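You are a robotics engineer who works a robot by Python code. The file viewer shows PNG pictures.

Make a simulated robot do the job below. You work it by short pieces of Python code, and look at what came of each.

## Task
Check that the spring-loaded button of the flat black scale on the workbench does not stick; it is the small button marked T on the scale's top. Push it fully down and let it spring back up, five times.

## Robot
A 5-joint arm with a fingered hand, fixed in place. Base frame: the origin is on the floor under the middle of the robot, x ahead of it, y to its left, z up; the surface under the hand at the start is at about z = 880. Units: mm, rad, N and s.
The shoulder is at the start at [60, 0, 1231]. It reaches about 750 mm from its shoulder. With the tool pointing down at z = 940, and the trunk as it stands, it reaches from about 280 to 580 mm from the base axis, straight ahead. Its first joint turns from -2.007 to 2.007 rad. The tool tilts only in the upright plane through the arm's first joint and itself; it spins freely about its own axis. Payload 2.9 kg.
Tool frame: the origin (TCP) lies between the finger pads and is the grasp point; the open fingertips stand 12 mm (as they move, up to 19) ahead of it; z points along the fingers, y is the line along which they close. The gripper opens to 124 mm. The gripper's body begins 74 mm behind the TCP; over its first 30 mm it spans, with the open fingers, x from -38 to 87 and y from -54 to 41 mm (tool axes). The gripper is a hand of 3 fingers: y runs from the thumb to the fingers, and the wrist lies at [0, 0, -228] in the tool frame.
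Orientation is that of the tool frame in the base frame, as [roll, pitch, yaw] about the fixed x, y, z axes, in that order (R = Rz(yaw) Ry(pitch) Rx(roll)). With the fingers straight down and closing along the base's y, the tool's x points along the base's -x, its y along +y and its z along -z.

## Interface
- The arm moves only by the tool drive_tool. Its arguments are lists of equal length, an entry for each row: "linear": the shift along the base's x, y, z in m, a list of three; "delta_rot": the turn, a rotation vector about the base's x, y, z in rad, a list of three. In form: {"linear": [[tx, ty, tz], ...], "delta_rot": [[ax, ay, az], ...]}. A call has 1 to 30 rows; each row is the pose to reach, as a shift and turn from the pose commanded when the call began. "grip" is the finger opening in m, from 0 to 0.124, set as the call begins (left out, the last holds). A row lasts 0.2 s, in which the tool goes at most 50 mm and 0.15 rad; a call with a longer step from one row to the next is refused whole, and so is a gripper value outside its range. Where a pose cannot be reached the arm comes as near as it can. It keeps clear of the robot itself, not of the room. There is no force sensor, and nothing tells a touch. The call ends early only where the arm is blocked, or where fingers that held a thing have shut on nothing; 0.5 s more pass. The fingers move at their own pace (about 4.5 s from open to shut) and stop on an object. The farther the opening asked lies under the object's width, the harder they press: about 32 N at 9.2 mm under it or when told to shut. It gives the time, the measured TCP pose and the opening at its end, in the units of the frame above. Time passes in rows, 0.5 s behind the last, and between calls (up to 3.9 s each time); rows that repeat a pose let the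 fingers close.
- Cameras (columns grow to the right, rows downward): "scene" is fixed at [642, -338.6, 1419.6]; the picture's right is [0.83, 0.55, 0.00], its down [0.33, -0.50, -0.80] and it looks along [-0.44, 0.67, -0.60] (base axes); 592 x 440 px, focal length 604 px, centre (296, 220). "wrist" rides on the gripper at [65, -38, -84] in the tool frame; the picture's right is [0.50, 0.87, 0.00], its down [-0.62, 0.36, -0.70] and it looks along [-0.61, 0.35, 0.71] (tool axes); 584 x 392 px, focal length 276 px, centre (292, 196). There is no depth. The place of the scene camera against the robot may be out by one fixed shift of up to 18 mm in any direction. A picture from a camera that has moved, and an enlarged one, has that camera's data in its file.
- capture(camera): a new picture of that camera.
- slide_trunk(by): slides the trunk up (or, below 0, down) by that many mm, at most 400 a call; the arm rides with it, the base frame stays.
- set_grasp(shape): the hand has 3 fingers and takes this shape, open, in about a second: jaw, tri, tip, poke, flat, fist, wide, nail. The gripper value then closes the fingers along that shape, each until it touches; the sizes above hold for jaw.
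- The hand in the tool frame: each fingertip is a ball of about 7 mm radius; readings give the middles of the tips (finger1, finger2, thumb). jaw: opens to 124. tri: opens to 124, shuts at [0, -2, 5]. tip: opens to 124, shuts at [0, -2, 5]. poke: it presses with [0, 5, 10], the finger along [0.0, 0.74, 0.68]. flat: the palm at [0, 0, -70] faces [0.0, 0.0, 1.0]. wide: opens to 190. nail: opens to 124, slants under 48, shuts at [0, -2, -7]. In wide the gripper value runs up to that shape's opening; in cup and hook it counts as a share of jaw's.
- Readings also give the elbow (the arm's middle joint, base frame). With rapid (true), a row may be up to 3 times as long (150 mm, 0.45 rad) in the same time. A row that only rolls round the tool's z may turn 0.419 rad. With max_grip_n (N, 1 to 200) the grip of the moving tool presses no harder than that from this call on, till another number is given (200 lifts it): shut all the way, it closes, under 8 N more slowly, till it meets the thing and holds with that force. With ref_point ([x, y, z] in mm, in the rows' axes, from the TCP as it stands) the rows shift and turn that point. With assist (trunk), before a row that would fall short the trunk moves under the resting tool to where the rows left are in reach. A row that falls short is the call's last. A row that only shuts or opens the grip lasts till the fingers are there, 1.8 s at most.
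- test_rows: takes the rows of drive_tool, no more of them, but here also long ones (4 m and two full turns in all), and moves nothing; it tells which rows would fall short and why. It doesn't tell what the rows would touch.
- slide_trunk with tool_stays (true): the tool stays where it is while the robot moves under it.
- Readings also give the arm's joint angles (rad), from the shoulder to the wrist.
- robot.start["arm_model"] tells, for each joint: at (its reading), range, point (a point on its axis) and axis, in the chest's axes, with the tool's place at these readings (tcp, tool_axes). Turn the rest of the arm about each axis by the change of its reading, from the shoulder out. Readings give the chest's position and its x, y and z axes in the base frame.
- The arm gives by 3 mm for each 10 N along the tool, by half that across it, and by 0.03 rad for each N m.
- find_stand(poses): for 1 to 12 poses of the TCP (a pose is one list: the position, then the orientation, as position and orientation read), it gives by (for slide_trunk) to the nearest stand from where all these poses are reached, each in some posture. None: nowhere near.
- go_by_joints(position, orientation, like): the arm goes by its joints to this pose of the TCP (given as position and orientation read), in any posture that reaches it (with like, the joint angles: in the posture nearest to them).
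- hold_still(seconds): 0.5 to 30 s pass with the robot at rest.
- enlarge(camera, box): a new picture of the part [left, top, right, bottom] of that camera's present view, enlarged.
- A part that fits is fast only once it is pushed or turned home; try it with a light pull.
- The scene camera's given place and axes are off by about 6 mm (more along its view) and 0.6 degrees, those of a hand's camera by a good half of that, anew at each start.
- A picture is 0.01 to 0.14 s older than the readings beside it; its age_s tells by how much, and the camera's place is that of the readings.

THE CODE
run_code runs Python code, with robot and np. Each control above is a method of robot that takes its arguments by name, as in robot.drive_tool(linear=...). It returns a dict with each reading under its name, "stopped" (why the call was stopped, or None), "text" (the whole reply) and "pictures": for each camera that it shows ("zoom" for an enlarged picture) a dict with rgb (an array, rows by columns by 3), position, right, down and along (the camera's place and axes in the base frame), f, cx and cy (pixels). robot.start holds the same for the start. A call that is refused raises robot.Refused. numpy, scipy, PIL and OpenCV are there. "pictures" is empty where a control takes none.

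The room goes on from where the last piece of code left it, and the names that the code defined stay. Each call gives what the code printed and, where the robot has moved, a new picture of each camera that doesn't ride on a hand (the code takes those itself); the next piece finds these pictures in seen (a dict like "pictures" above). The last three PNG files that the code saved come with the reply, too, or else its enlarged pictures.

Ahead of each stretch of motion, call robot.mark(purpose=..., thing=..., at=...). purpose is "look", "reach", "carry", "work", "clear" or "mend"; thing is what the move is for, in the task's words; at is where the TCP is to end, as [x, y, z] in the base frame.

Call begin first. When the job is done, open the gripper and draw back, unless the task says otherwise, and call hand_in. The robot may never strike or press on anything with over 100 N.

Request:
begin()

```text
The code runs in /workdir/runs/start0.
t: 0.0
position: [318.6, 37.7, 1164.6]
orientation: [-3.141, 0.001, -3.141]
grip_width: 123.8
shape: jaw
fingertips: [[59.3, 34.2, 5.3], [-58.9, 34.6, 5.1], [0.4, -69.4, 5.1]]
joint angles: [-0.14, 0.124, 0.0, 2.173, 0.0, 0.843, -1.433]
elbow: [126.2, 12.7, 1518.4]
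trunk travel left (down, up): [-772.0, 218.0]
chest position: [-0.8, 1.9, 1230.9]
chest axes: [[1.0, 0.0004, 0.0], [-0.0004, 1.0, -0.0012], [0.0, 0.0012, 1.0]]
at 0 s; pictures: scene
```

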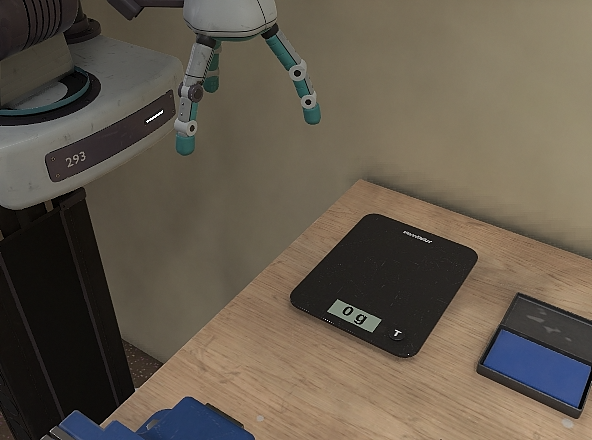

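```python
from PIL import Image
import json
print({k:v for k,v in robot.start.items() if k!='pictures'})
s=robot.capture(camera='scene')['pictures']['scene']
print({k:v for k,v in s.items() if k!='rgb'})
w=robot.capture(camera='wrist')['pictures']['wrist']
print({k:v for k,v in w.items() if k!='rgb'})
Image.fromarray(w['rgb']).save('w0.png')
z=robot.enlarge(camera='scene',box=[280,200,490,370])['pictures']['zoom']
Image.fromarray(z['rgb']).save('z0.png')
print({k:v for k,v in z.items() if k!='rgb'}, z['rgb'].shape)
z1=robot.enlarge(camera='scene',box=[360,305,440,365])['pictures']['zoom']
Image.fromarray(z1['rgb']).save('z1.png')
print({k:v for k,v in z1.items() if k!='rgb'}, z1['rgb'].shape)
```

```text
{'stopped': None, 'text': 't: 0.0\nposition: [318.6, 37.7, 1164.6]\norientation: [-3.141, 0.001, -3.141]\ngrip_width: 123.8\nshape: jaw\nfingertips: [[59.3, 34.2, 5.3], [-58.9, 34.6, 5.1], [0.4, -69.4, 5.1]]\njoint angles: [-0.14, 0.124, 0.0, 2.173, 0.0, 0.843, -1.433]\nelbow: [126.2, 12.7, 1518.4]\ntrunk travel left (down, up): [-772.0, 218.0]\nchest position: [-0.8, 1.9, 1230.9]\nchest axes: [[1.0, 0.0004, 0.0], [-0.0004, 1.0, -0.0012], [0.0, 0.0012, 1.0]]', 't': 0.0, 'position': [318.6, 37.7, 1164.6], 'orientation': [-3.141, 0.001, -3.141], 'grip_width': 123.8, 'shape': 'jaw', 'fingertips': [[59.3, 34.2, 5.3], [-58.9, 34.6, 5.1], [0.4, -69.4, 5.1]], 'joint angles': [-0.14, 0.124, 0.0, 2.173, 0.0, 0.843, -1.433], 'elbow': [126.2, 12.7, 1518.4], 'trunk travel left (down, up)': [-772.0, 218.0], 'chest position': [-0.8, 1.9, 1230.9], 'chest axes': [[1.0, 0.0004, 0.0], [-0.0004, 1.0, -0.0012], [0.0, 0.0012, 1.0]], 'arm_model': {'at': [-0.1391, 0.12462, 0.0, 2.17363, 0.0, 0.84317, -1.43222], 'range': [[-1.95477, 1.95477], [-0.31416, 2.70526], [0.0, 0.0], [0.03491, 2.56563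], [0.0, 0.0], [-2.00713, 2.00713], [-3.00197, 3.00197]], 'point': [[60.0, -1.4, -99.9], [60.0, -1.5, 0.1], [70.8, -0.1, 87.6], [128.5, 7.7, 287.5], [203.8, 18.3, 264.0], [317.6, 34.4, 161.8], [317.6, 34.4, 91.8]], 'axis': [[0.0, 0.0012, -1.0], [-0.1386, 0.9903, 0.0012], [0.0, 0.0, 0.0], [-0.1386, 0.9903, 0.0012], [0.0, 0.0, 0.0], [-0.1386, 0.9903, 0.0012], [0.0001, 0.0012, -1.0]], 'slides': [False, False, False, False, False, False, False], 'tcp': [317.6, 34.6, -66.4], 'tool_axes': [[-1.0, -0.0004, -0.0001], [-0.0004, 1.0, 0.0012], [0.0001, 0.0012, -1.0]]}}
{'position': array([ 642. , -338.6, 1419.6]), 'right': array([0.8328, 0.5536, 0.    ]), 'down': array([ 0.3332, -0.5013, -0.7985]), 'along': array([-0.4421,  0.665 , -0.6019]), 'f': 604.4, 'cx': 296.0, 'cy': 220.0, 'age_s': 0.083}
{'position': array([2.5230e+02, 9.0000e-01, 1.2496e+03]), 'right': array([-0.4996,  0.8663, -0.0016]), 'down': array([0.6169, 0.357 , 0.7014]), 'along': array([ 0.6082,  0.3493, -0.7128]), 'f': 275.6, 'cx': 292.0, 'cy': 196.0, 'age_s': 0.033}
{'position': array([ 642. , -338.6, 1419.6]), 'right': array([0.8328, 0.5536, 0.    ]), 'down': array([ 0.3332, -0.5013, -0.7985]), 'along': array([-0.4421,  0.665 , -0.6019]), 'f': 1564.4, 'cx': 65.6, 'cy': 51.8, 'age_s': 0.083} (440, 592, 3)
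{'position': array([ 642. , -338.6, 1419.6]), 'right': array([0.8328, 0.5536, 0.    ]), 'down': array([ 0.3332, -0.5013, -0.7985]), 'along': array([-0.4421,  0.665 , -0.6019]), 'f': 4432.6, 'cx': -466.7, 'cy': -623.3, 'age_s': 0.083} (440, 592, 3)
at 0 s; pictures: w0.png, z0.png, z1.png
```

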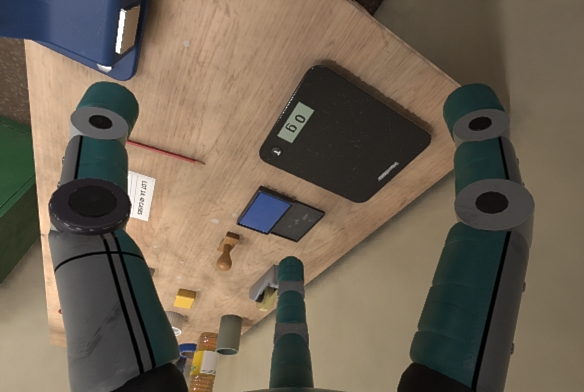

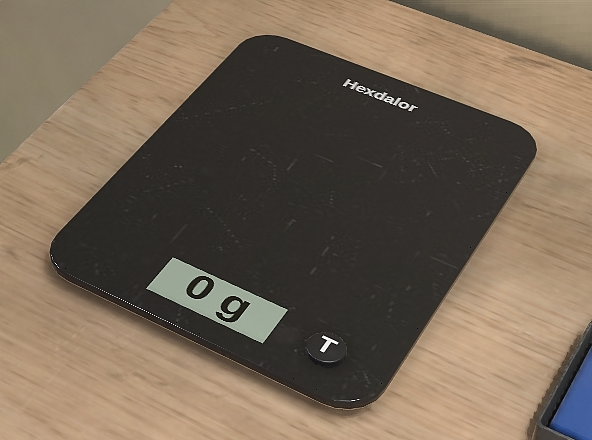

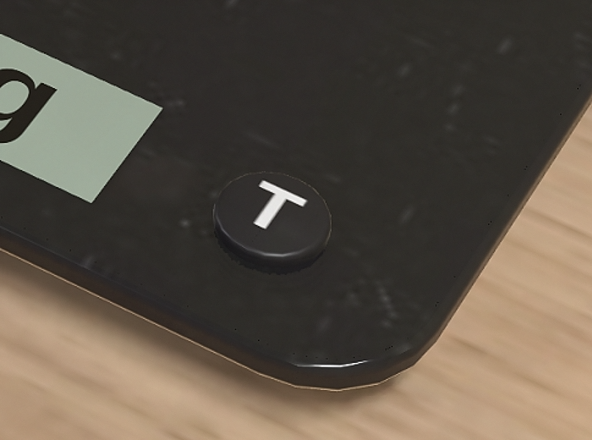

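```python
wz=robot.enlarge(camera='wrist',box=[250,90,350,170])['pictures']['zoom']
Image.fromarray(wz['rgb']).save('wz.png')
print({k:v for k,v in wz.items() if k!='rgb'}, wz['rgb'].shape)
fz=robot.enlarge(camera='scene',box=[160,30,340,165])['pictures']['zoom']
Image.fromarray(fz['rgb']).save('fz.png')
print({k:v for k,v in fz.items() if k!='rgb'}, fz['rgb'].shape)
from scipy.spatial.transform import Rotation as Rot
def ray(p,u,v):
    d=p['along']+p['right']*(u-p['cx'])/p['f']+p['down']*(v-p['cy'])/p['f']
    return np.array(p['position'],float), d/np.linalg.norm(d)
def proj(p,X):
    d=np.array(X,float)-p['position']
    zz=d@p['along']
    return np.array([p['cx']+p['f']*(d@p['right'])/zz, p['cy']+p['f']*(d@p['down'])/zz])
def tri(rays):
    A=np.zeros((3,3));b=np.zeros(3)
    for o,d in rays:
        M=np.eye(3)-np.outer(d,d);A+=M;b+=M@o
    X=np.linalg.solve(A,b)
    return X,[np.linalg.norm(np.cross(X-o,d)) for o,d in rays]
def atz(p,u,v,zz):
    o,d=ray(p,u,v);return o+d*(zz-o[2])/d[2]
def tips(r):
    R=Rot.from_euler('xyz',r['orientation']).as_matrix()
    return np.array(r['position'])+np.array(r['fingertips'])@R.T
for t in tips(robot.start): print(t,proj(fz,t),proj(w,t))
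print(tri([ray(z1,273,213),ray(w,276.5,152)]))
```

```text
{'position': array([2.5230e+02, 9.0000e-01, 1.2496e+03]), 'right': array([-0.4996,  0.8663, -0.0016]), 'down': array([0.6169, 0.357 , 0.7014]), 'along': array([ 0.6082,  0.3493, -0.7128]), 'f': 1350.5, 'cx': 252.8, 'cy': 519.4, 'age_s': 0.033} (392, 584, 3)
{'position': array([ 642. , -338.6, 1419.6]), 'right': array([0.8328, 0.5536, 0.    ]), 'down': array([ 0.3332, -0.5013, -0.7985]), 'along': array([-0.4421,  0.665 , -0.6019]), 'f': 1970.0, 'cx': 445.9, 'cy': 619.3, 'age_s': 0.083} (440, 592, 3)
[ 259.28509344   71.86170574 1159.22043485] [144.933826   206.89063419] [463.41795514  96.47441694]
[ 377.48457669   72.33187563 1159.53839763] [471.85511826 307.70815737] [291.1384689  261.96074835]
[ 318.24619108  -31.70323222 1159.54073358] [ 55.91000055 407.86941621] [110.92476306  94.78026071]
(array([477.78239503, 105.47045204, 909.26322811]), [np.float64(4.558952559978586), np.float64(4.558952559978605)])
at 0 s; pictures: wz.png, fz.png
```

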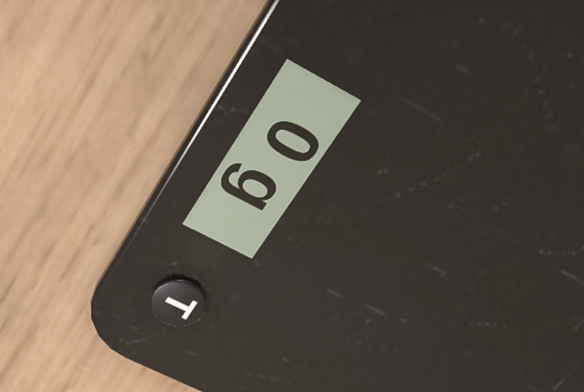

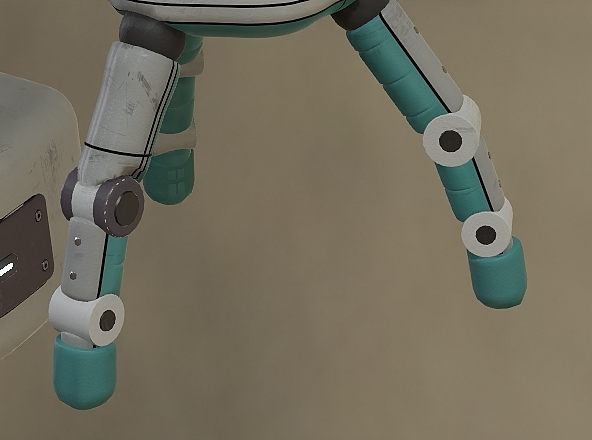

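```python
robot.mark(purpose='reach',thing='T button of the scale',at=[478,105,950])
r=robot.set_grasp(shape='poke')
print(r['text'])
r_poke=r
w1=robot.capture(camera='wrist')['pictures']['wrist']
Image.fromarray(w1['rgb']).save('w1.png')
fz1=robot.enlarge(camera='scene',box=[160,20,340,155])['pictures']['zoom']
Image.fromarray(fz1['rgb']).save('fz1.png')
for t in tips(r): print(t,proj(fz1,t),proj(w1,t))
```

```text
t: 1.6
position: [318.3, 37.4, 1164.4]
orientation: [-3.141, 0.001, -3.141]
grip_width: 0.1
shape: poke
fingertips: [[12.4, 7.2, -25.1], [-13.2, 7.2, -24.5], [0.4, 2.5, 4.8]]
joint angles: [-0.138, 0.124, 0.0, 2.175, 0.0, 0.843, -1.433]
elbow: [124.8, 10.4, 1518.6]
trunk travel left (down, up): [-772.0, 218.0]
chest position: [-0.8, 1.9, 1230.9]
chest axes: [[1.0, 0.0, 0.0], [0.0, 1.0, -0.0012], [0.0, 0.0012, 1.0]]
[ 305.87063674   44.6075093  1189.48331594] [199.49740196 214.41203023] [326.34934002 216.78298572]
[ 331.47121965   44.62232599 1188.90891634] [273.54099979 238.70164963] [288.29340938 253.38035968]
[ 317.9033218    39.89692017 1159.59812161] [230.23894641 329.97915259] [295.01356138 176.46098109]
at 2 s; pictures: scene, w1.png, fz1.png
```

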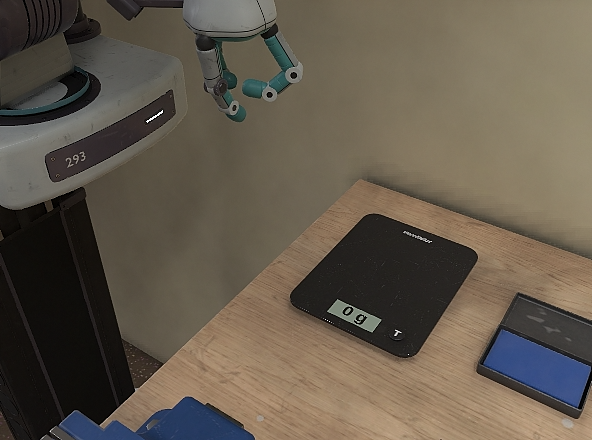

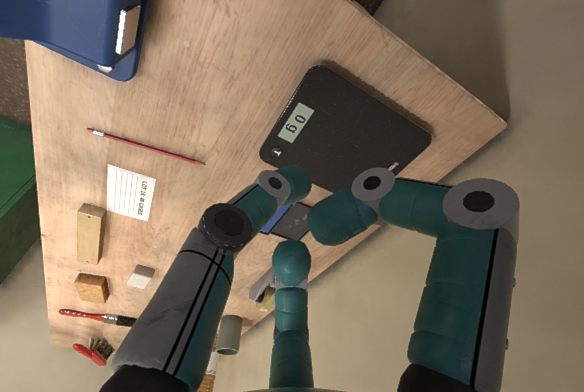

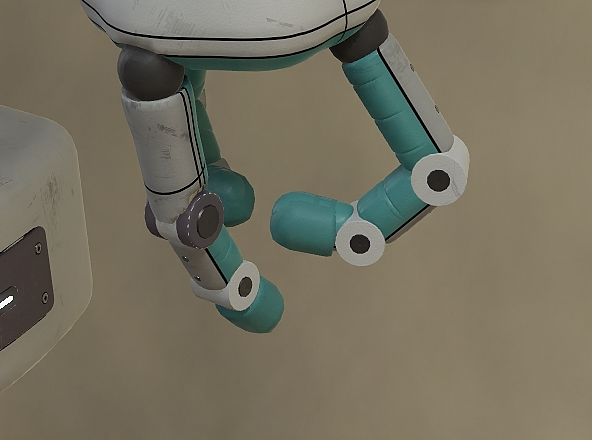

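```python
from scipy.optimize import least_squares
def toolR(r): return Rot.from_euler('xyz',r['orientation']).as_matrix()
def adj(p,dx,R=None):
    q=dict(p)
    t=dx[:3];rv=dx[3:]
    if R is not None: t=R@t; rv=R@rv
    M=Rot.from_rotvec(rv).as_matrix()
    q['position']=p['position']+t
    for k in('right','down','along'): q[k]=M@p[k]
    return q
R0=toolR(robot.start)
names=['B','FL','FR','NR','NL']
obs=[('s',z1,None,'B',(273,213),3),('s',z0,None,'FL',(173,257),1),('s',z1,None,'FR',(163,108),2),('s',z1,None,'NR',(93,203),2),('s',z0,None,'NL',(146,288),1),
('w',wz,R0,'B',(178,302),1.5),('w',wz,R0,'FL',(362,100),1.5),('w',wz,R0,'FR',(252,259),1.5),('w',wz,R0,'NR',(182,224),1.5),('w',wz,R0,'NL',(287,59),1.5)]
T0=tips(robot.start);T1=tips(r_poke)
known=[('s',fz,None,T0[0],(170,181),4),('s',fz,None,T0[1],(499,283),4),('s',fz,None,T0[2],(85,381),4),('s',fz1,None,T1[2],(258,307),4)]
def solve(obs,known,names):
    def res(x):
        ds,dw=x[:6],x[6:12];P=dict(zip(names,x[12:].reshape(-1,3)))
        out=list(ds[:3]/10)+list(ds[3:]/0.008)+list(dw[:3]/3)+list(dw[3:]/0.005)
        for c,p,R,n,uv,sg in obs:
            out+=list((proj(adj(p,ds if c=='s' else dw,R),P[n])-uv)/sg)
        for c,p,R,X,uv,sg in known:
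            out+=list((proj(adj(p,ds if c=='s' else dw,R),X)-uv)/sg)
        zs=np.array([P[n][2] for n in('FL','FR','NR','NL')]);out+=list((zs-zs.mean())/0.2)
        return np.array(out)
    x0=np.r_[np.zeros(12),np.tile([460,105,905.],len(names))]
    so=least_squares(res,x0,x_scale='jac')
    sd=np.sqrt(np.diag(np.linalg.inv(so.jac.T@so.jac)))
    return so,sd
np.set_printoptions(precision=3,suppress=True,linewidth=150)
so,sd=solve(obs,known,names)
print(so.x[:6],so.x[6:12]);print(so.x[12:].reshape(-1,3));print(sd[12:15],so.cost)
def path(d,rv,n):
    u=np.arange(1,n+1)/n; s_=u*u*(3-2*u)
    return [list(np.array(d)/1000*k) for k in s_],[list(np.array(rv)*k) for k in s_]
B=so.x[12:15]
goal=np.array([B[0]-1.5,B[1]-2,960])
lin,rot=path(goal-np.array(r['position']),[0,0,-0.785],11)
print(goal,robot.test_rows(linear=lin,delta_rot=rot)['text'])
```

```text
Traceback (most recent call last):
  File "code4", line 13, in <module>
    obs=[('s',z1,None,'B',(273,213),3),('s',z0,None,'FL',(173,257),1),('s',z1,None,'FR',(163,108),2),('s',z1,None,'NR',(93,203),2),('s',z0,None,'NL',(146,288),1),
                                            ^^
NameError: name 'z0' is not defined
at 2 s; pictures: none, as the robot has not moved
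```

```python
z0=z
obs=[('s',z1,None,'B',(273,213),3),('s',z0,None,'FL',(173,257),1),('s',z1,None,'FR',(163,108),2),('s',z1,None,'NR',(93,203),2),('s',z0,None,'NL',(146,288),1),
('w',wz,R0,'B',(178,302),1.5),('w',wz,R0,'FL',(362,100),1.5),('w',wz,R0,'FR',(252,259),1.5),('w',wz,R0,'NR',(182,224),1.5),('w',wz,R0,'NL',(287,59),1.5)]
T0=tips(robot.start);T1=tips(r_poke)
known=[('s',fz,None,T0[0],(170,181),4),('s',fz,None,T0[1],(499,283),4),('s',fz,None,T0[2],(85,381),4),('s',fz1,None,T1[2],(258,307),4)]
def solve(obs,known,names):
    def res(x):
        ds,dw=x[:6],x[6:12];P=dict(zip(names,x[12:].reshape(-1,3)))
        out=list(ds[:3]/10)+list(ds[3:]/0.008)+list(dw[:3]/3)+list(dw[3:]/0.005)
        for c,p,R,n,uv,sg in obs:
            out+=list((proj(adj(p,ds if c=='s' else dw,R),P[n])-uv)/sg)
        for c,p,R,X,uv,sg in known:
            out+=list((proj(adj(p,ds if c=='s' else dw,R),X)-uv)/sg)
        zs=np.array([P[n][2] for n in('FL','FR','NR','NL')]);out+=list((zs-zs.mean())/0.2)
        return np.array(out)
    x0=np.r_[np.zeros(12),np.tile([460,105,905.],len(names))]
    so=least_squares(res,x0,x_scale='jac')
    sd=np.sqrt(np.diag(np.linalg.inv(so.jac.T@so.jac)))
    return so,sd
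np.set_printoptions(precision=3,suppress=True,linewidth=150)
so,sd=solve(obs,known,names)
print(so.x[:6],so.x[6:12]);print(so.x[12:].reshape(-1,3));print(sd[12:15],so.cost)
def path(d,rv,n):
    u=np.arange(1,n+1)/n; s_=u*u*(3-2*u)
    return [(np.array(d)/1000*k).tolist() for k in s_],[(np.array(rv,float)*k).tolist() for k in s_]
B=so.x[12:15]
goal=np.array([B[0]-1.5,B[1]-2,960])
lin,rot=path(goal-np.array(r['position']),[0,0,-0.785],11)
print(goal,robot.test_rows(linear=lin,delta_rot=rot)['text'])
```

```text
[-4.864 -6.481 -5.469 -0.001 -0.001  0.   ] [ 0.564 -0.804  0.366  0.001  0.    -0.001]
[[475.243 101.815 905.249]
 [391.283 114.389 903.562]
 [450.806 113.9   903.592]
 [450.902  90.12  903.576]
 [391.366  90.458 903.586]]
[2.287 3.435 4.616] 1.526741821880201
[473.743  99.815 960.   ] every row is in reach
fingertips at the last pose, as now bent (base frame): [[469.0, 113.0, 985.0], [487.0, 94.0, 985.0], [474.0, 100.0, 955.0]]
at 2 s; pictures: scene
```

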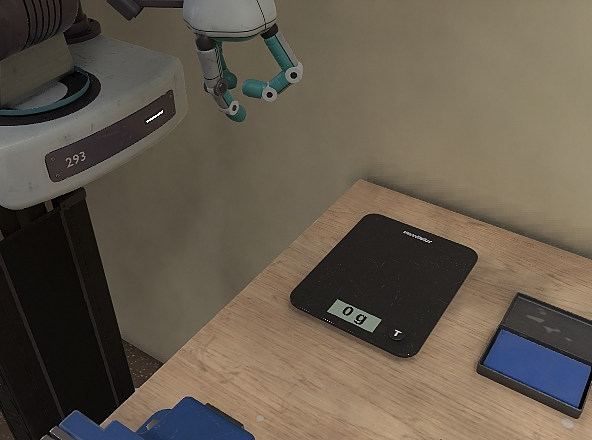

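```python
goal=np.array([474,100,948.])
robot.mark(purpose='reach',thing='T button of the scale',at=goal.tolist())
lin,rot=path(goal-np.array(r['position']),[0,0,-0.785],11)
r=robot.drive_tool(linear=lin,delta_rot=rot)
print(r['text'])
r2=r
c=robot.capture(camera='wrist');w2=c['pictures']['wrist'];print(c['text'])
Image.fromarray(w2['rgb']).save('w2.png')
u,v=proj(w2,B);print(u,v)
wz2=robot.enlarge(camera='wrist',box=[int(u-73),int(v-60),int(u+73),int(v+38)])['pictures']['zoom']
Image.fromarray(wz2['rgb']).save('wz2.png')
z2=robot.enlarge(camera='scene',box=[335,270,455,360])['pictures']['zoom']
Image.fromarray(z2['rgb']).save('z2.png')
print(tips(r))
```

```text
t: 4.8
position: [472.1, 98.9, 948.6]
orientation: [-3.14, 0.001, 2.354]
grip_width: 0.1
shape: poke
fingertips: [[13.6, 8.6, -27.0], [-13.9, 7.6, -27.4], [0.3, -0.4, 5.1]]
joint angles: [-0.23, 1.049, 0.0, 1.515, 0.0, 0.576, -0.553]
elbow: [323.6, 61.2, 1351.1]
joints allow a turn about the tool's z of: [3.491, -2.443]
trunk travel left (down, up): [-772.0, 218.0]
chest position: [1.5, 1.4, 1231.4]
chest axes: [[1.0, 0.0, -0.0011], [0.0, 1.0, -0.0015], [0.0011, 0.0015, 1.0]]
taken
301.1924166849814 127.75876509642859
[[468.61  114.655 975.573]
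 [487.305  94.462 976.002]
 [471.603  98.821 943.5  ]]
at 5 s; pictures: scene, w2.png, wz2.png, z2.png
```

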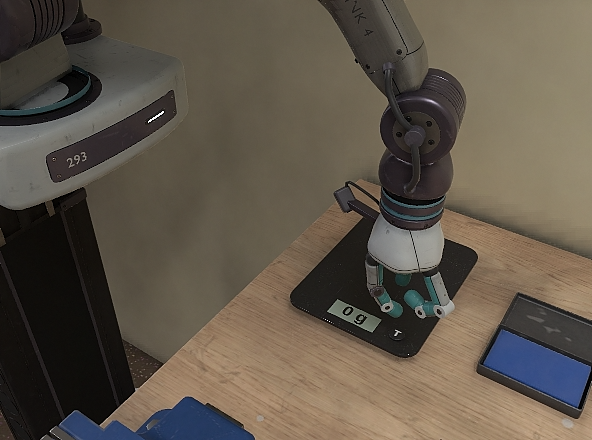

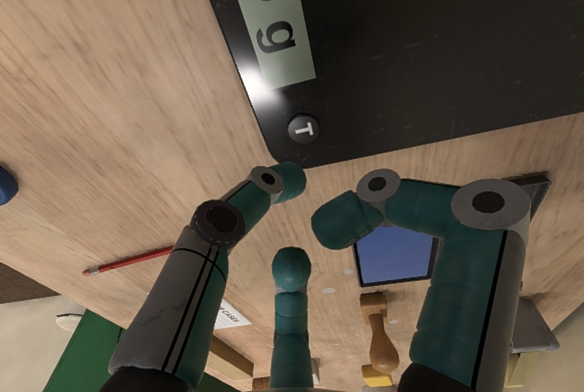

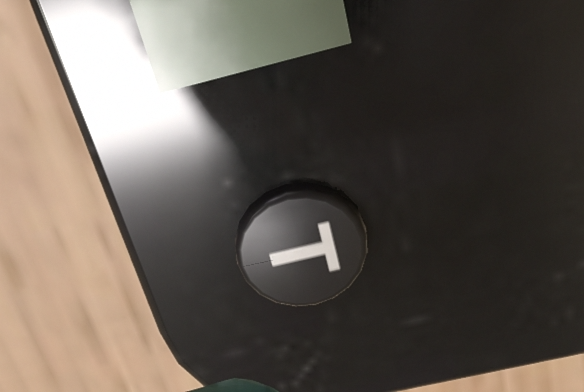

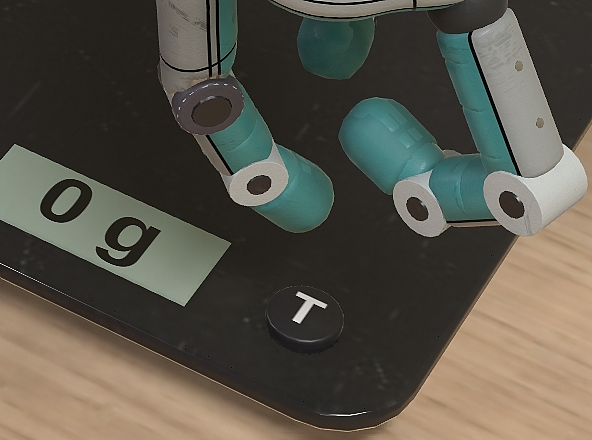

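```python
R2=toolR(r2)
camoff=R0.T@(w['position']-np.array(robot.start['position']))
print(camoff, w2['position']-R2@camoff, wz2['position']-R2@camoff)
names=['B','FL','FR','NR','NL','Tf','Tl','Tr']
obs2=obs+[('w',wz2,R2,'B',(302,251),2),('w',wz2,R2,'FR',(351.5,42.5),1.5),('w',wz2,R2,'NR',(162,92),4),
 ('w',wz2,R2,'Tf',(270.5,260.5),1.5),('w',wz2,R2,'Tl',(323,223),1.5),('w',wz2,R2,'Tr',(335,270.5),1.5),
 ('s',z1,None,'Tf',(259.5,225.5),2),('s',z1,None,'Tl',(260.5,183.5),2),('s',z1,None,'Tr',(306,203),2),
 ('w',wz,R0,'Tf',(167,299),1.5),('w',wz,R0,'Tl',(196,301),1.5),('w',wz,R0,'Tr',(185.5,319),1.5)]
T2=tips(r2)
known2=known+[('s',z2,None,T2[2],(302,200),4),('w',w2,R2,T2[2],(290,179),3)]
so,sd=solve(obs2,known2,names)
print(so.x[:6],so.x[6:12]);print(so.x[12:].reshape(-1,3));print(sd[12:15],so.cost)
ds,dw=so.x[:6],so.x[6:12]
print(so.fun)
for t in T2: print(proj(adj(z2,ds),t),proj(adj(w2,dw,R2),t))
tz=robot.enlarge(camera='wrist',box=[230,105,376,215])['pictures']['zoom']
Image.fromarray(tz['rgb']).save('tz.png');print(proj(adj(tz,dw,R2),T2[2]),tz['f'])
```

```text
[ 66.237 -36.811 -85.044] [473.384  95.877 947.963] [473.384  95.877 947.963]
[-4.455 -5.716 -4.863 -0.001 -0.002  0.002] [ 3.346 -1.435  1.012 -0.003 -0.002 -0.003]
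[[474.732 104.152 903.038]
 [390.16  116.44  901.328]
 [450.134 116.002 901.413]
 [450.167  92.323 901.329]
 [390.268  92.346 901.353]
 [474.443  99.972 904.161]
 [470.764 107.916 904.126]
 [478.212 108.035 904.145]]
[0.753 0.886 1.32 ] 4.88992183299952
[-0.445 -0.572 -0.486 -0.173 -0.274  0.278  1.115 -0.478  0.337 -0.692 -0.448 -0.598 -0.07   0.392 -0.216 -0.314  0.402  0.256  0.014 -0.013 -0.126
  0.032  0.672  0.687 -0.197  0.21  -0.217 -0.435  0.528  0.318  0.023  0.118 -0.37  -0.087  0.078 -0.198 -0.656  0.219 -0.077  0.048 -0.09  -0.166
  0.434  0.194  0.057  0.026  0.273 -0.159 -0.308 -0.061  0.233 -0.052 -0.243  0.003 -0.583 -0.559  0.033  0.593  0.182  0.099 -0.065  0.079 -0.16
 -0.419 -0.481 -0.543  0.739 -0.568 -0.137  0.284 -0.132 -0.015]
[334.871  44.7  ] [337.192 226.135]
[373.846 131.19 ] [291.759 265.389]
[300.076 197.829] [292.216 177.296]
[253.57 257.64] 982.2
at 5 s; pictures: tz.png
```

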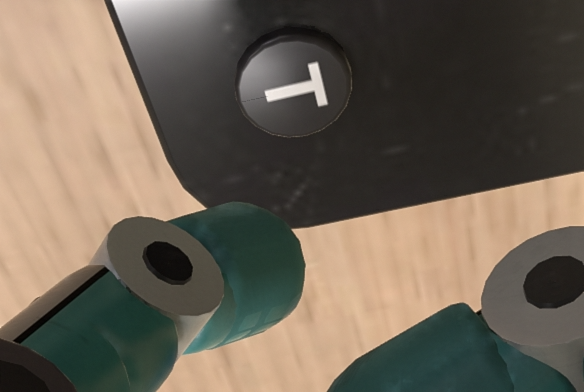

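```python
robot.mark(purpose='reach',thing='T button of the scale',at=[475,103.5,924])
lin,rot=path([2.3,4.8,-24],[0,0,0],4)
r=robot.drive_tool(linear=lin,delta_rot=rot)
print(r['text']);r3=r
def look(tag):
    a=robot.enlarge(camera='wrist',box=[230,105,376,215])['pictures']['zoom']
    b=robot.enlarge(camera='scene',box=[345,295,445,370])['pictures']['zoom']
    Image.fromarray(a['rgb']).save(f'w_{tag}.png');Image.fromarray(b['rgb']).save(f's_{tag}.png')
    return a,b
a3,b3=look('3')
R3=toolR(r3);T3=tips(r3)
print(T3[2],a3['position']-R3@np.array([65,-38,-84]))
print(proj(adj(b3,ds),T3[2]),proj(adj(a3,dw,R3),T3[2]))
P=dict(zip(names,so.x[12:].reshape(-1,3)))
for n in('Tf','Tl','Tr'): print(n,proj(adj(b3,ds),P[n]),proj(adj(a3,dw,R3),P[n]))
```

```text
t: 6.0
position: [474.6, 102.0, 924.3]
orientation: [-3.139, 0.0, 2.355]
grip_width: 0.1
shape: poke
fingertips: [[13.6, 8.6, -27.0], [-13.9, 7.6, -27.4], [0.3, -0.4, 5.1]]
joint angles: [-0.241, 1.126, 0.0, 1.463, 0.0, 0.552, -0.545]
elbow: [333.8, 68.2, 1328.1]
joints allow a turn about the tool's z of: [3.491, -2.443]
trunk travel left (down, up): [-772.0, 218.0]
chest position: [1.6, 1.5, 1231.4]
chest axes: [[1.0, 0.0, -0.0011], [0.0, 1.0, -0.0016], [0.0011, 0.0016, 1.0]]
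[474.096 101.921 919.201] [474.855 104.467 925.002]
[307.201 177.345] [226.594 270.03 ]
Tf [296.254 239.085] [215.384 199.211]
Tl [297.4  205.19] [266.805 164.202]
Tr [332.87  220.947] [281.394 208.693]
at 6 s; pictures: scene, w_3.png, s_3.png
```

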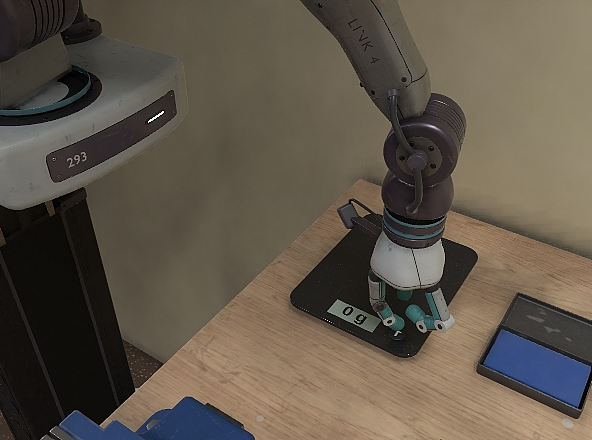

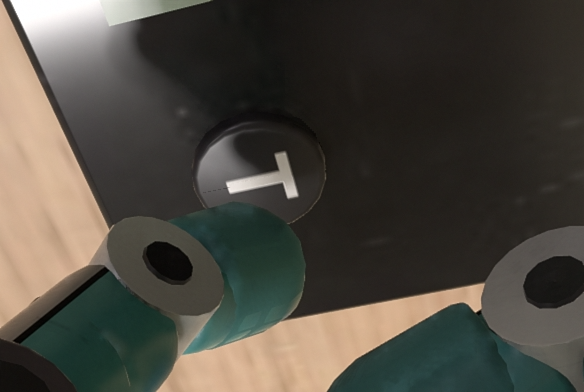

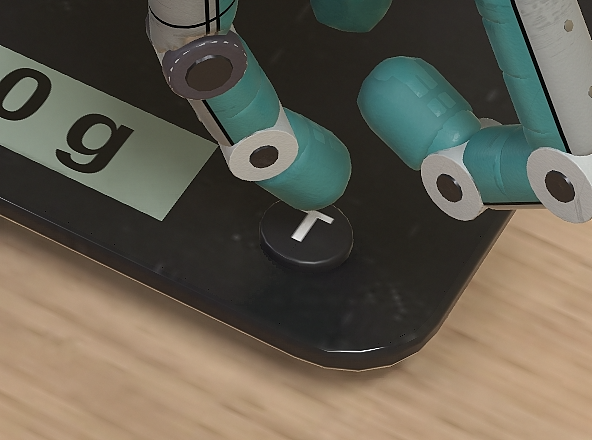

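```python
def wpos(a,R,pts):
    q=adj(a,dw,R)
    def f(x):
        q2=dict(q);q2['position']=x
        return np.concatenate([proj(q2,P[n])-uv for n,uv in pts.items()]+[(x-q['position'])/3])
    o=least_squares(f,q['position']);q['position']=o.x
    return q,o.fun
q,fun=wpos(a3,R3,{'Tf':(228,188),'Tl':(280,153),'Tr':(294,197),'NR':(108,26)})
print(q['position'],fun)
print(tri([ray(q,250,256),ray(adj(b3,ds),311,169)]))
q2,fun=wpos(wz2,R2,{'Tf':(270.5,260.5),'Tl':(323,223),'Tr':(335,270.5),'FR':(351.5,42.5)})
print(q2['position'],fun)
print(tri([(q2['position'],ray(adj(tz,dw,R2),250,256)[1]),ray(adj(z2,ds),302,200)]))
```

```text
[ 400.171  123.121 1008.059] [-0.613  0.199 -0.277 -0.524 -0.041  0.871  0.823 -0.452  0.451 -0.678 -0.011]
(array([473.757, 103.48 , 919.78 ]), [np.float64(0.2740989340200345), np.float64(0.27409893402028024)])
[ 397.086  118.393 1032.232] [-0.14  -0.008 -0.261 -0.259  0.506  0.192 -0.083  0.074 -0.045  0.012  0.082]
(array([471.92 ,  98.541, 943.12 ]), [np.float64(0.3084292841968098), np.float64(0.308429284196854)])
at 6 s; pictures: none, as the robot has not moved
```

```python
robot.mark(purpose='work',thing='T button of the scale',at=[475,103.5,910])
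r=robot.drive_tool(linear=[[0.0004,0.0003,-0.005],[0.0004,0.0003,-0.009],[0.0004,0.0003,-0.012],[0.0004,0.0003,-0.014]],delta_rot=[[0,0,0]]*4)
print(r['text']);r4=r
a4,b4=look('4')
```

```text
t: 7.1
position: [476.0, 103.7, 910.5]
orientation: [-3.141, 0.002, 2.355]
grip_width: 0.1
shape: poke
fingertips: [[13.6, 8.6, -27.0], [-13.9, 7.6, -27.4], [0.3, -0.4, 5.1]]
joint angles: [-0.243, 1.164, 0.0, 1.438, 0.0, 0.538, -0.543]
elbow: [335.4, 64.4, 1317.3]
joints allow a turn about the tool's z of: [3.491, -2.443]
trunk travel left (down, up): [-772.0, 218.0]
chest position: [1.2, 1.2, 1231.4]
chest axes: [[1.0, 0.0, -0.0008], [0.0, 1.0, -0.0014], [0.0008, 0.0014, 1.0]]
at 7 s; pictures: scene, w_4.png, s_4.png
```

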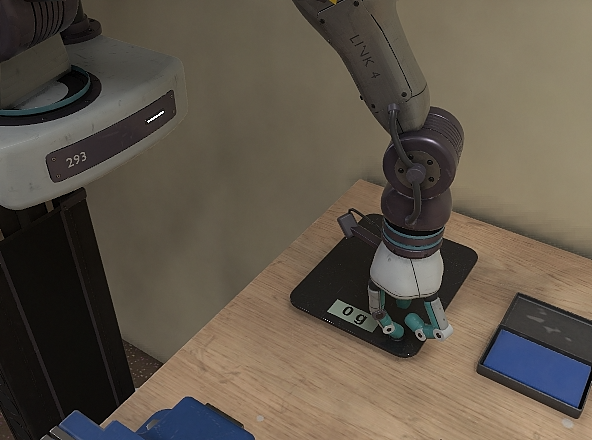

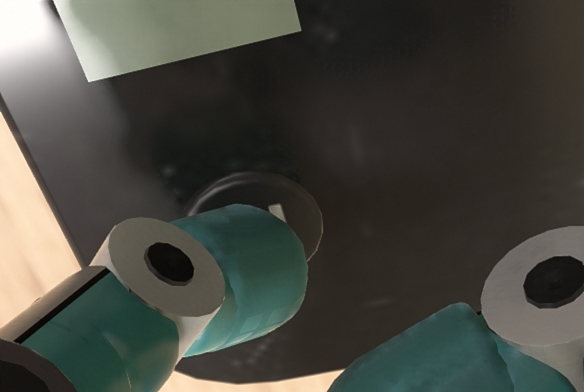

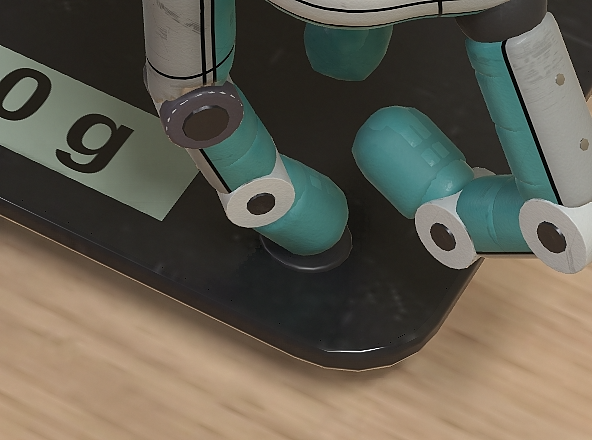

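```python
import cv2
z4=robot.enlarge(camera='scene',box=[360,305,440,365])['pictures']['zoom']
def crop(p): 
    im=p['rgb'][150:300,190:360].astype(float)
    im=np.clip(255*(im/255)**0.7*1.5,0,255).astype(np.uint8)
    return cv2.resize(im,None,fx=4,fy=4,interpolation=cv2.INTER_CUBIC)
Image.fromarray(np.hstack([crop(z1),crop(z4)])).save('cmp.png')
Bc=np.array([474.5,104.1,904.1])
print('px/mm',proj(adj(z1,ds),Bc-[0,0,1])-proj(adj(z1,ds),Bc),proj(adj(b3,ds),Bc+[0,0,19])-proj(adj(b3,ds),Bc+[0,0,20]))
for p in(z1,z4): print(np.round(p['rgb'][248:282,276:290].mean((1,2))).astype(int))
q4,fun=wpos(a4,toolR(r4),{'FR':(301,30),'NR':(89,82)});print(q4['position'],q['position'],fun)
o,d=ray(q4,280,204);print(o+d*(P['Tl'][0]-o[0])/d[0],P['Tl'])
def shift(a,b,box):
    l,t,rr,bb=box
    m=cv2.matchTemplate(b['rgb'],a['rgb'][t:bb,l:rr],cv2.TM_CCOEFF_NORMED)
    _,mx,_,loc=cv2.minMaxLoc(m);return loc[0]-l,loc[1]-t,round(mx,2)
print(shift(b3,b4,(240,135,295,178)),shift(b3,b4,(535,160,590,210)),shift(b3,b4,(175,45,240,95)))
```

```text
px/mm [-0.664  4.467] [-0.551  3.705]
[ 51  51  51  50  54  75 115 116  81  51  46  43  39  36  34  33  32  32  30  30  32  32  32  31  31  33  37  42  43  43  43  43  43  42]
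[ 30  33  36  38  38  38  40  40  40  41  41  42  58  90 107  83  51  43  42  38  32  31  31  31  31  31  31  31  31  32  32  33  33  33]
[399.911 123.96  995.713] [ 400.171  123.121 1008.059] [ 0.128  0.381 -0.138 -0.383  0.13  -0.165  0.377]
[470.764 108.681 902.673] [470.764 107.916 904.126]
(-3, 47, 0.97) (-8, 51, 0.96) (-3, 50, 0.83)
at 7 s; pictures: cmp.png
```

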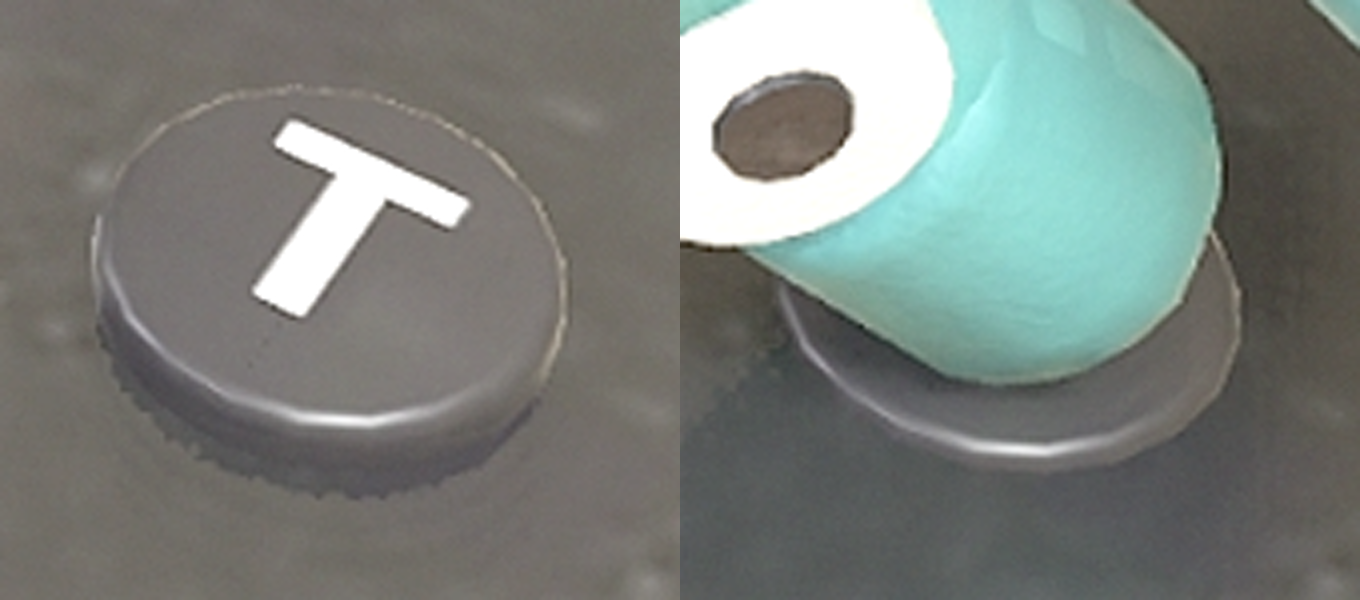

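```python
robot.mark(purpose='work',thing='T button of the scale',at=[475,103.5,908])
r=robot.drive_tool(linear=[[0,0,-0.0025]],delta_rot=[[0,0,0]])
print(r['text']);r5=r
a5,b5=look('5')
def btn():
    return robot.enlarge(camera='scene',box=[360,305,440,365])['pictures']['zoom']
def rim(p):
    v=p['rgb'][250:275,276:290].astype(float).mean((1,2));i=v.argmax()
    lo=max(i-2,0);wt=np.clip(v[lo:i+3]-50,0,None)
    return 250+(wt*np.arange(lo,lo+len(wt))).sum()/wt.sum()
def depth(p): return (rim(p)-rim(z1))/4.467
z5=btn();print(depth(z4),depth(z5))
Image.fromarray(np.hstack([crop(z4),crop(z5)])).save('cmp.png')
print(shift(b3,b5,(240,135,295,178)),shift(b3,b5,(535,160,590,210)),shift(b3,b5,(175,45,240,95)))
```

```text
t: 7.8
position: [475.5, 103.6, 910.0]
orientation: [3.139, 0.002, 2.354]
grip_width: 0.1
shape: poke
fingertips: [[13.6, 8.6, -27.0], [-13.9, 7.6, -27.4], [-0.2, 1.5, 5.0]]
joint angles: [-0.243, 1.168, 0.0, 1.438, 0.0, 0.534, -0.541]
elbow: [335.4, 64.4, 1317.3]
joints allow a turn about the tool's z of: [3.491, -2.443]
trunk travel left (down, up): [-772.0, 218.0]
chest position: [-0.1, 0.3, 1231.1]
chest axes: [[1.0, -0.0001, -0.0001], [0.0001, 1.0, -0.001], [0.0001, 0.001, 1.0]]
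1.6294176238860891 1.9780765839263084
(1, 46, 0.94) (-12, 52, 0.96) (-1, 51, 0.84)
at 8 s; pictures: scene, w_5.png, s_5.png, cmp.png
```

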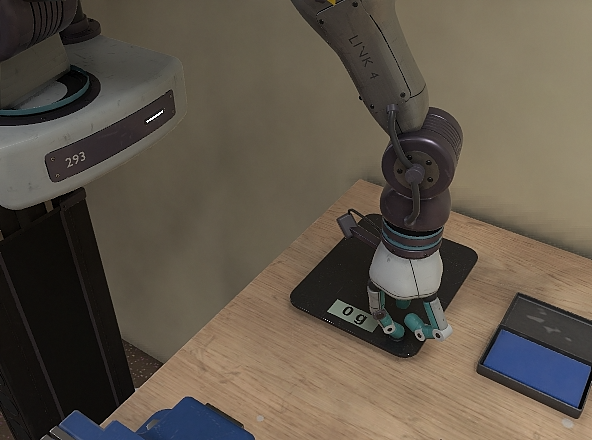

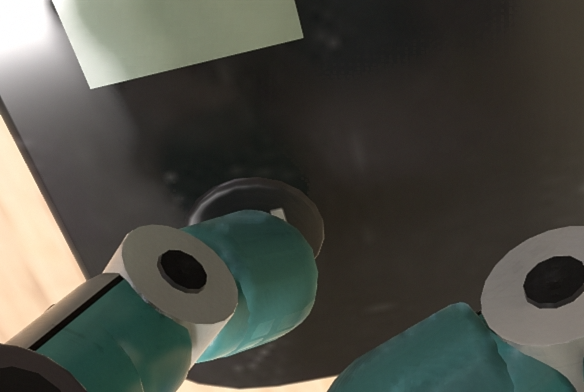

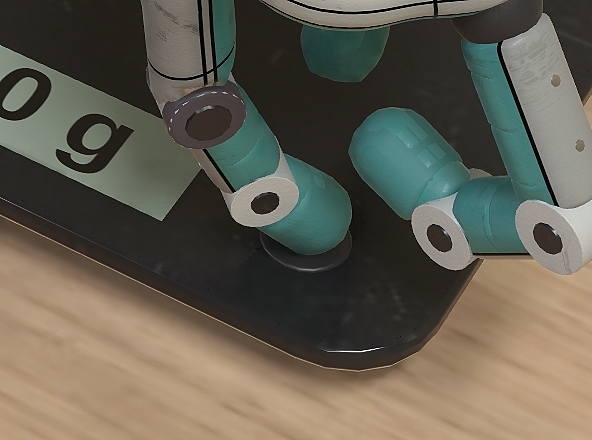

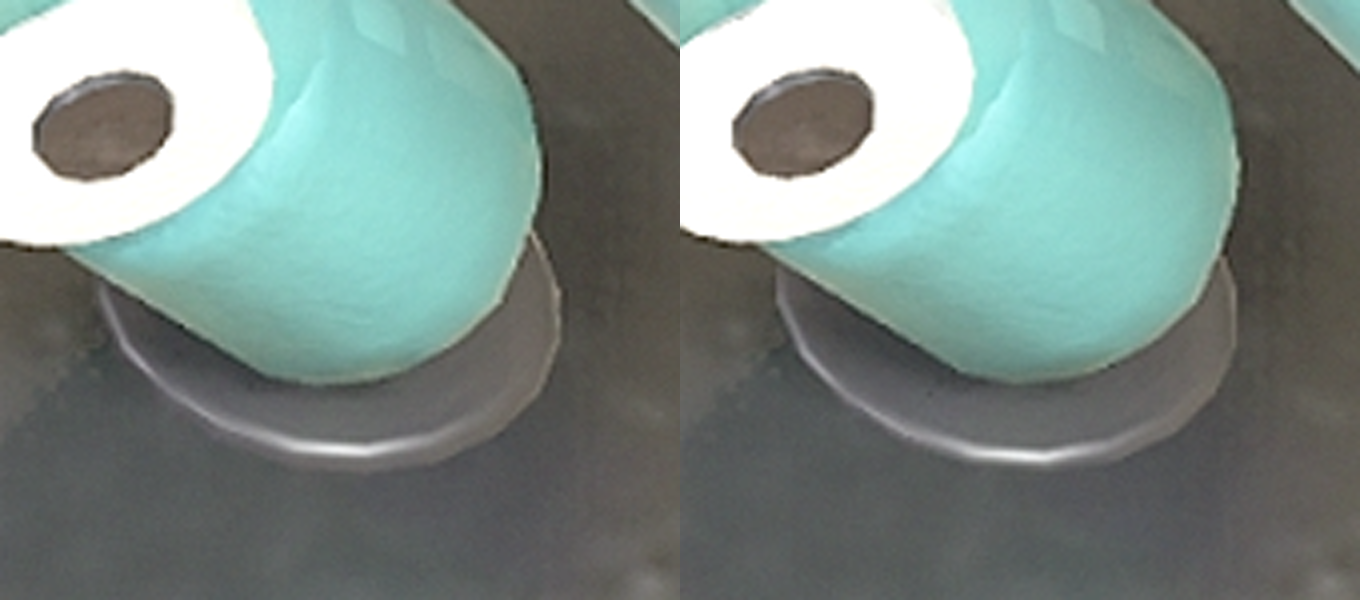

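```python
def up():
    robot.mark(purpose='work',thing='T button of the scale',at=[475,103.5,920])
    return robot.drive_tool(linear=[[0,0,0.005],[0,0,0.012]],delta_rot=[[0,0,0]]*2)
def down():
    robot.mark(purpose='work',thing='T button of the scale',at=[475,103.5,908])
    return robot.drive_tool(linear=[[0,0,-0.005],[0,0,-0.009],[0,0,-0.012]],delta_rot=[[0,0,0]]*3)
r=up();print(r['text'])
z6=btn();print(depth(z6))
Image.fromarray(np.hstack([crop(z1),crop(z6)])).save('cmp.png')
```

```text
t: 8.9
position: [476.3, 105.0, 919.7]
orientation: [-3.141, 0.002, 2.354]
grip_width: 0.1
shape: poke
fingertips: [[13.6, 8.6, -27.0], [-13.9, 7.6, -27.4], [-0.4, 0.0, 5.3]]
joint angles: [-0.243, 1.138, 0.0, 1.452, 0.0, 0.55, -0.541]
elbow: [332.6, 66.9, 1323.2]
joints allow a turn about the tool's z of: [3.491, -2.443]
trunk travel left (down, up): [-772.0, 218.0]
chest position: [-0.0, 2.0, 1231.1]
chest axes: [[1.0, 0.0, -0.0012], [0.0, 1.0, -0.0016], [0.0012, 0.0016, 1.0]]
0.004853643539874087
at 9 s; pictures: scene, cmp.png
```

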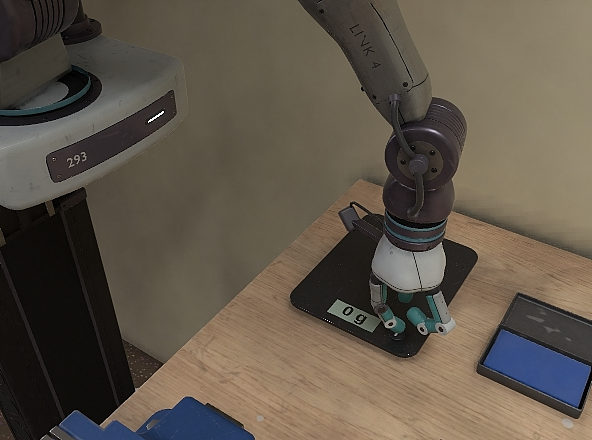

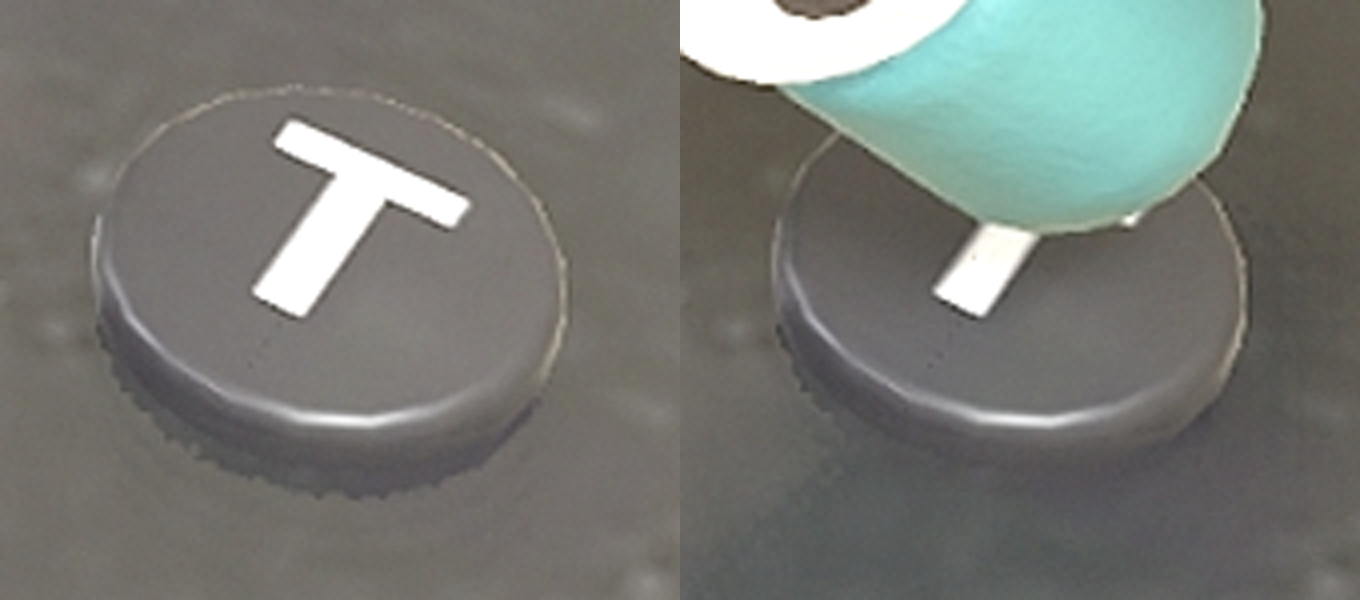

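```python
robot.mark(purpose='work',thing='T button of the scale',at=[475,103.5,908])
r=robot.drive_tool(linear=[[0,0,-0.005],[0,0,-0.010],[0,0,-0.013]],delta_rot=[[0,0,0]]*3)
print(r['text'])
z7=btn();print(depth(z7))
Image.fromarray(np.hstack([crop(z5),crop(z7)])).save('cmp.png')
```

```text
t: 9.7
position: [475.4, 104.5, 910.3]
orientation: [-3.141, 0.002, 2.354]
grip_width: 0.1
shape: poke
fingertips: [[13.6, 8.6, -27.0], [-13.9, 7.6, -27.4], [0.3, 0.9, 4.6]]
joint angles: [-0.244, 1.168, 0.0, 1.436, 0.0, 0.536, -0.541]
elbow: [336.3, 66.2, 1318.3]
joints allow a turn about the tool's z of: [3.491, -2.443]
trunk travel left (down, up): [-772.0, 218.0]
chest position: [0.1, 0.6, 1231.4]
chest axes: [[1.0, -0.0001, -0.0001], [0.0001, 1.0, -0.0011], [0.0001, 0.0011, 1.0]]
1.977003412984555
at 10 s; pictures: scene, cmp.png
```

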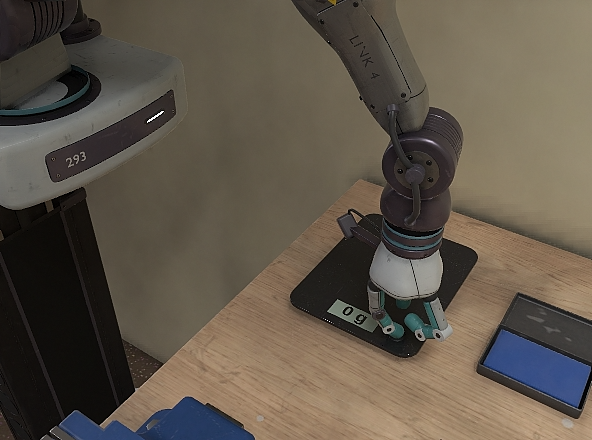

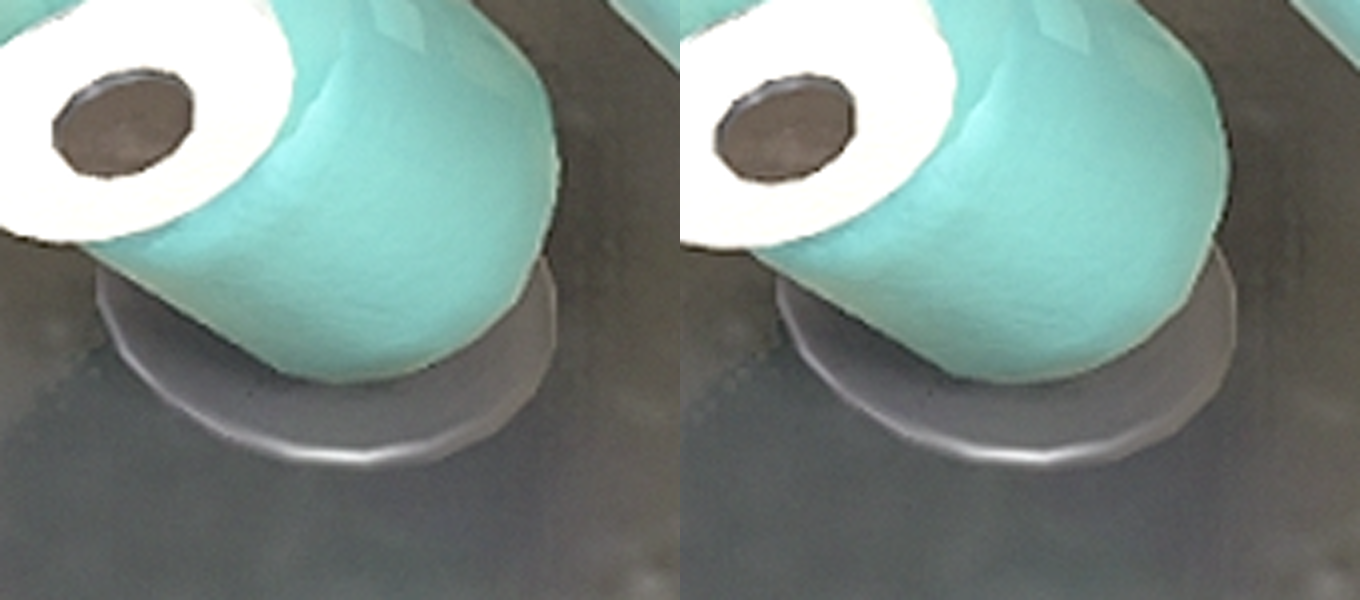

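```python
ims=[]
for n in(3,4,5):
    r=up();p=btn();d=depth(p);print('up after',n-1,r['position'],r['stopped'],round(d,2));ims.append(crop(p))
    if abs(d)>0.15 or r['stopped']: break
    r=down();p=btn();d=depth(p);print('down',n,r['position'],r['stopped'],round(d,2));ims.append(crop(p))
    if d<1.9 or r['stopped']: break
Image.fromarray(cv2.resize(np.hstack(ims),None,fx=0.4,fy=0.4,interpolation=cv2.INTER_AREA)).save('seq.png')
```

```text
up after 2 [476.3, 102.8, 917.9] None 0.01
down 3 [475.2, 102.9, 910.3] None 1.98
up after 3 [475.3, 104.0, 919.2] None 0.0
down 4 [474.8, 105.0, 910.0] None 1.98
up after 4 [475.3, 104.7, 919.7] None 0.0
down 5 [476.1, 102.5, 909.4] None 1.97
at 15 s; pictures: scene, seq.png
```

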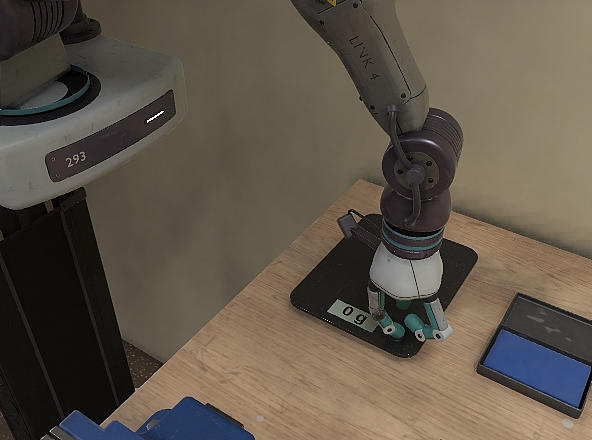

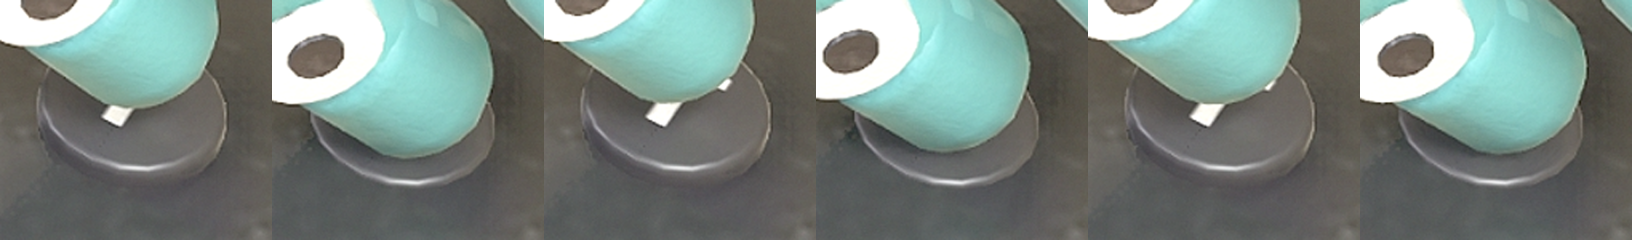

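```python
robot.mark(purpose='clear',thing='T button of the scale',at=[435,95,1047])
lin=[[0,0,0.006],[0,0,0.022],[-0.005,-0.001,0.052],[-0.016,-0.0035,0.085],[-0.029,-0.006,0.114],[-0.037,-0.008,0.133],[-0.040,-0.009,0.140]]
r=robot.drive_tool(linear=lin,delta_rot=[[0,0,0]]*len(lin))
print(r['position'],r['stopped'])
if not r['stopped']:
    r=robot.set_grasp(shape='jaw');print(r['text'])
p=btn();print(depth(p))
Image.fromarray(np.hstack([z1['rgb'],p['rgb']])).save('end.png')
```

```text
[434.1, 96.1, 1046.2] None
t: 17.8
position: [434.3, 96.6, 1046.2]
orientation: [-3.14, 0.001, 2.356]
grip_width: 122.0
shape: jaw
fingertips: [[57.8, 32.9, 5.1], [-58.1, 33.2, 5.8], [0.3, -67.3, 3.8]]
joint angles: [-0.246, 0.721, 0.0, 1.742, 0.0, 0.679, -0.539]
elbow: [273.4, 53.9, 1429.3]
trunk travel left (down, up): [-772.0, 218.0]
chest position: [1.7, 2.4, 1231.8]
chest axes: [[1.0, 0.0, -0.0008], [0.0, 1.0, -0.0015], [0.0008, 0.0015, 1.0]]
-0.014644190722903338
at 18 s; pictures: scene, end.png
```

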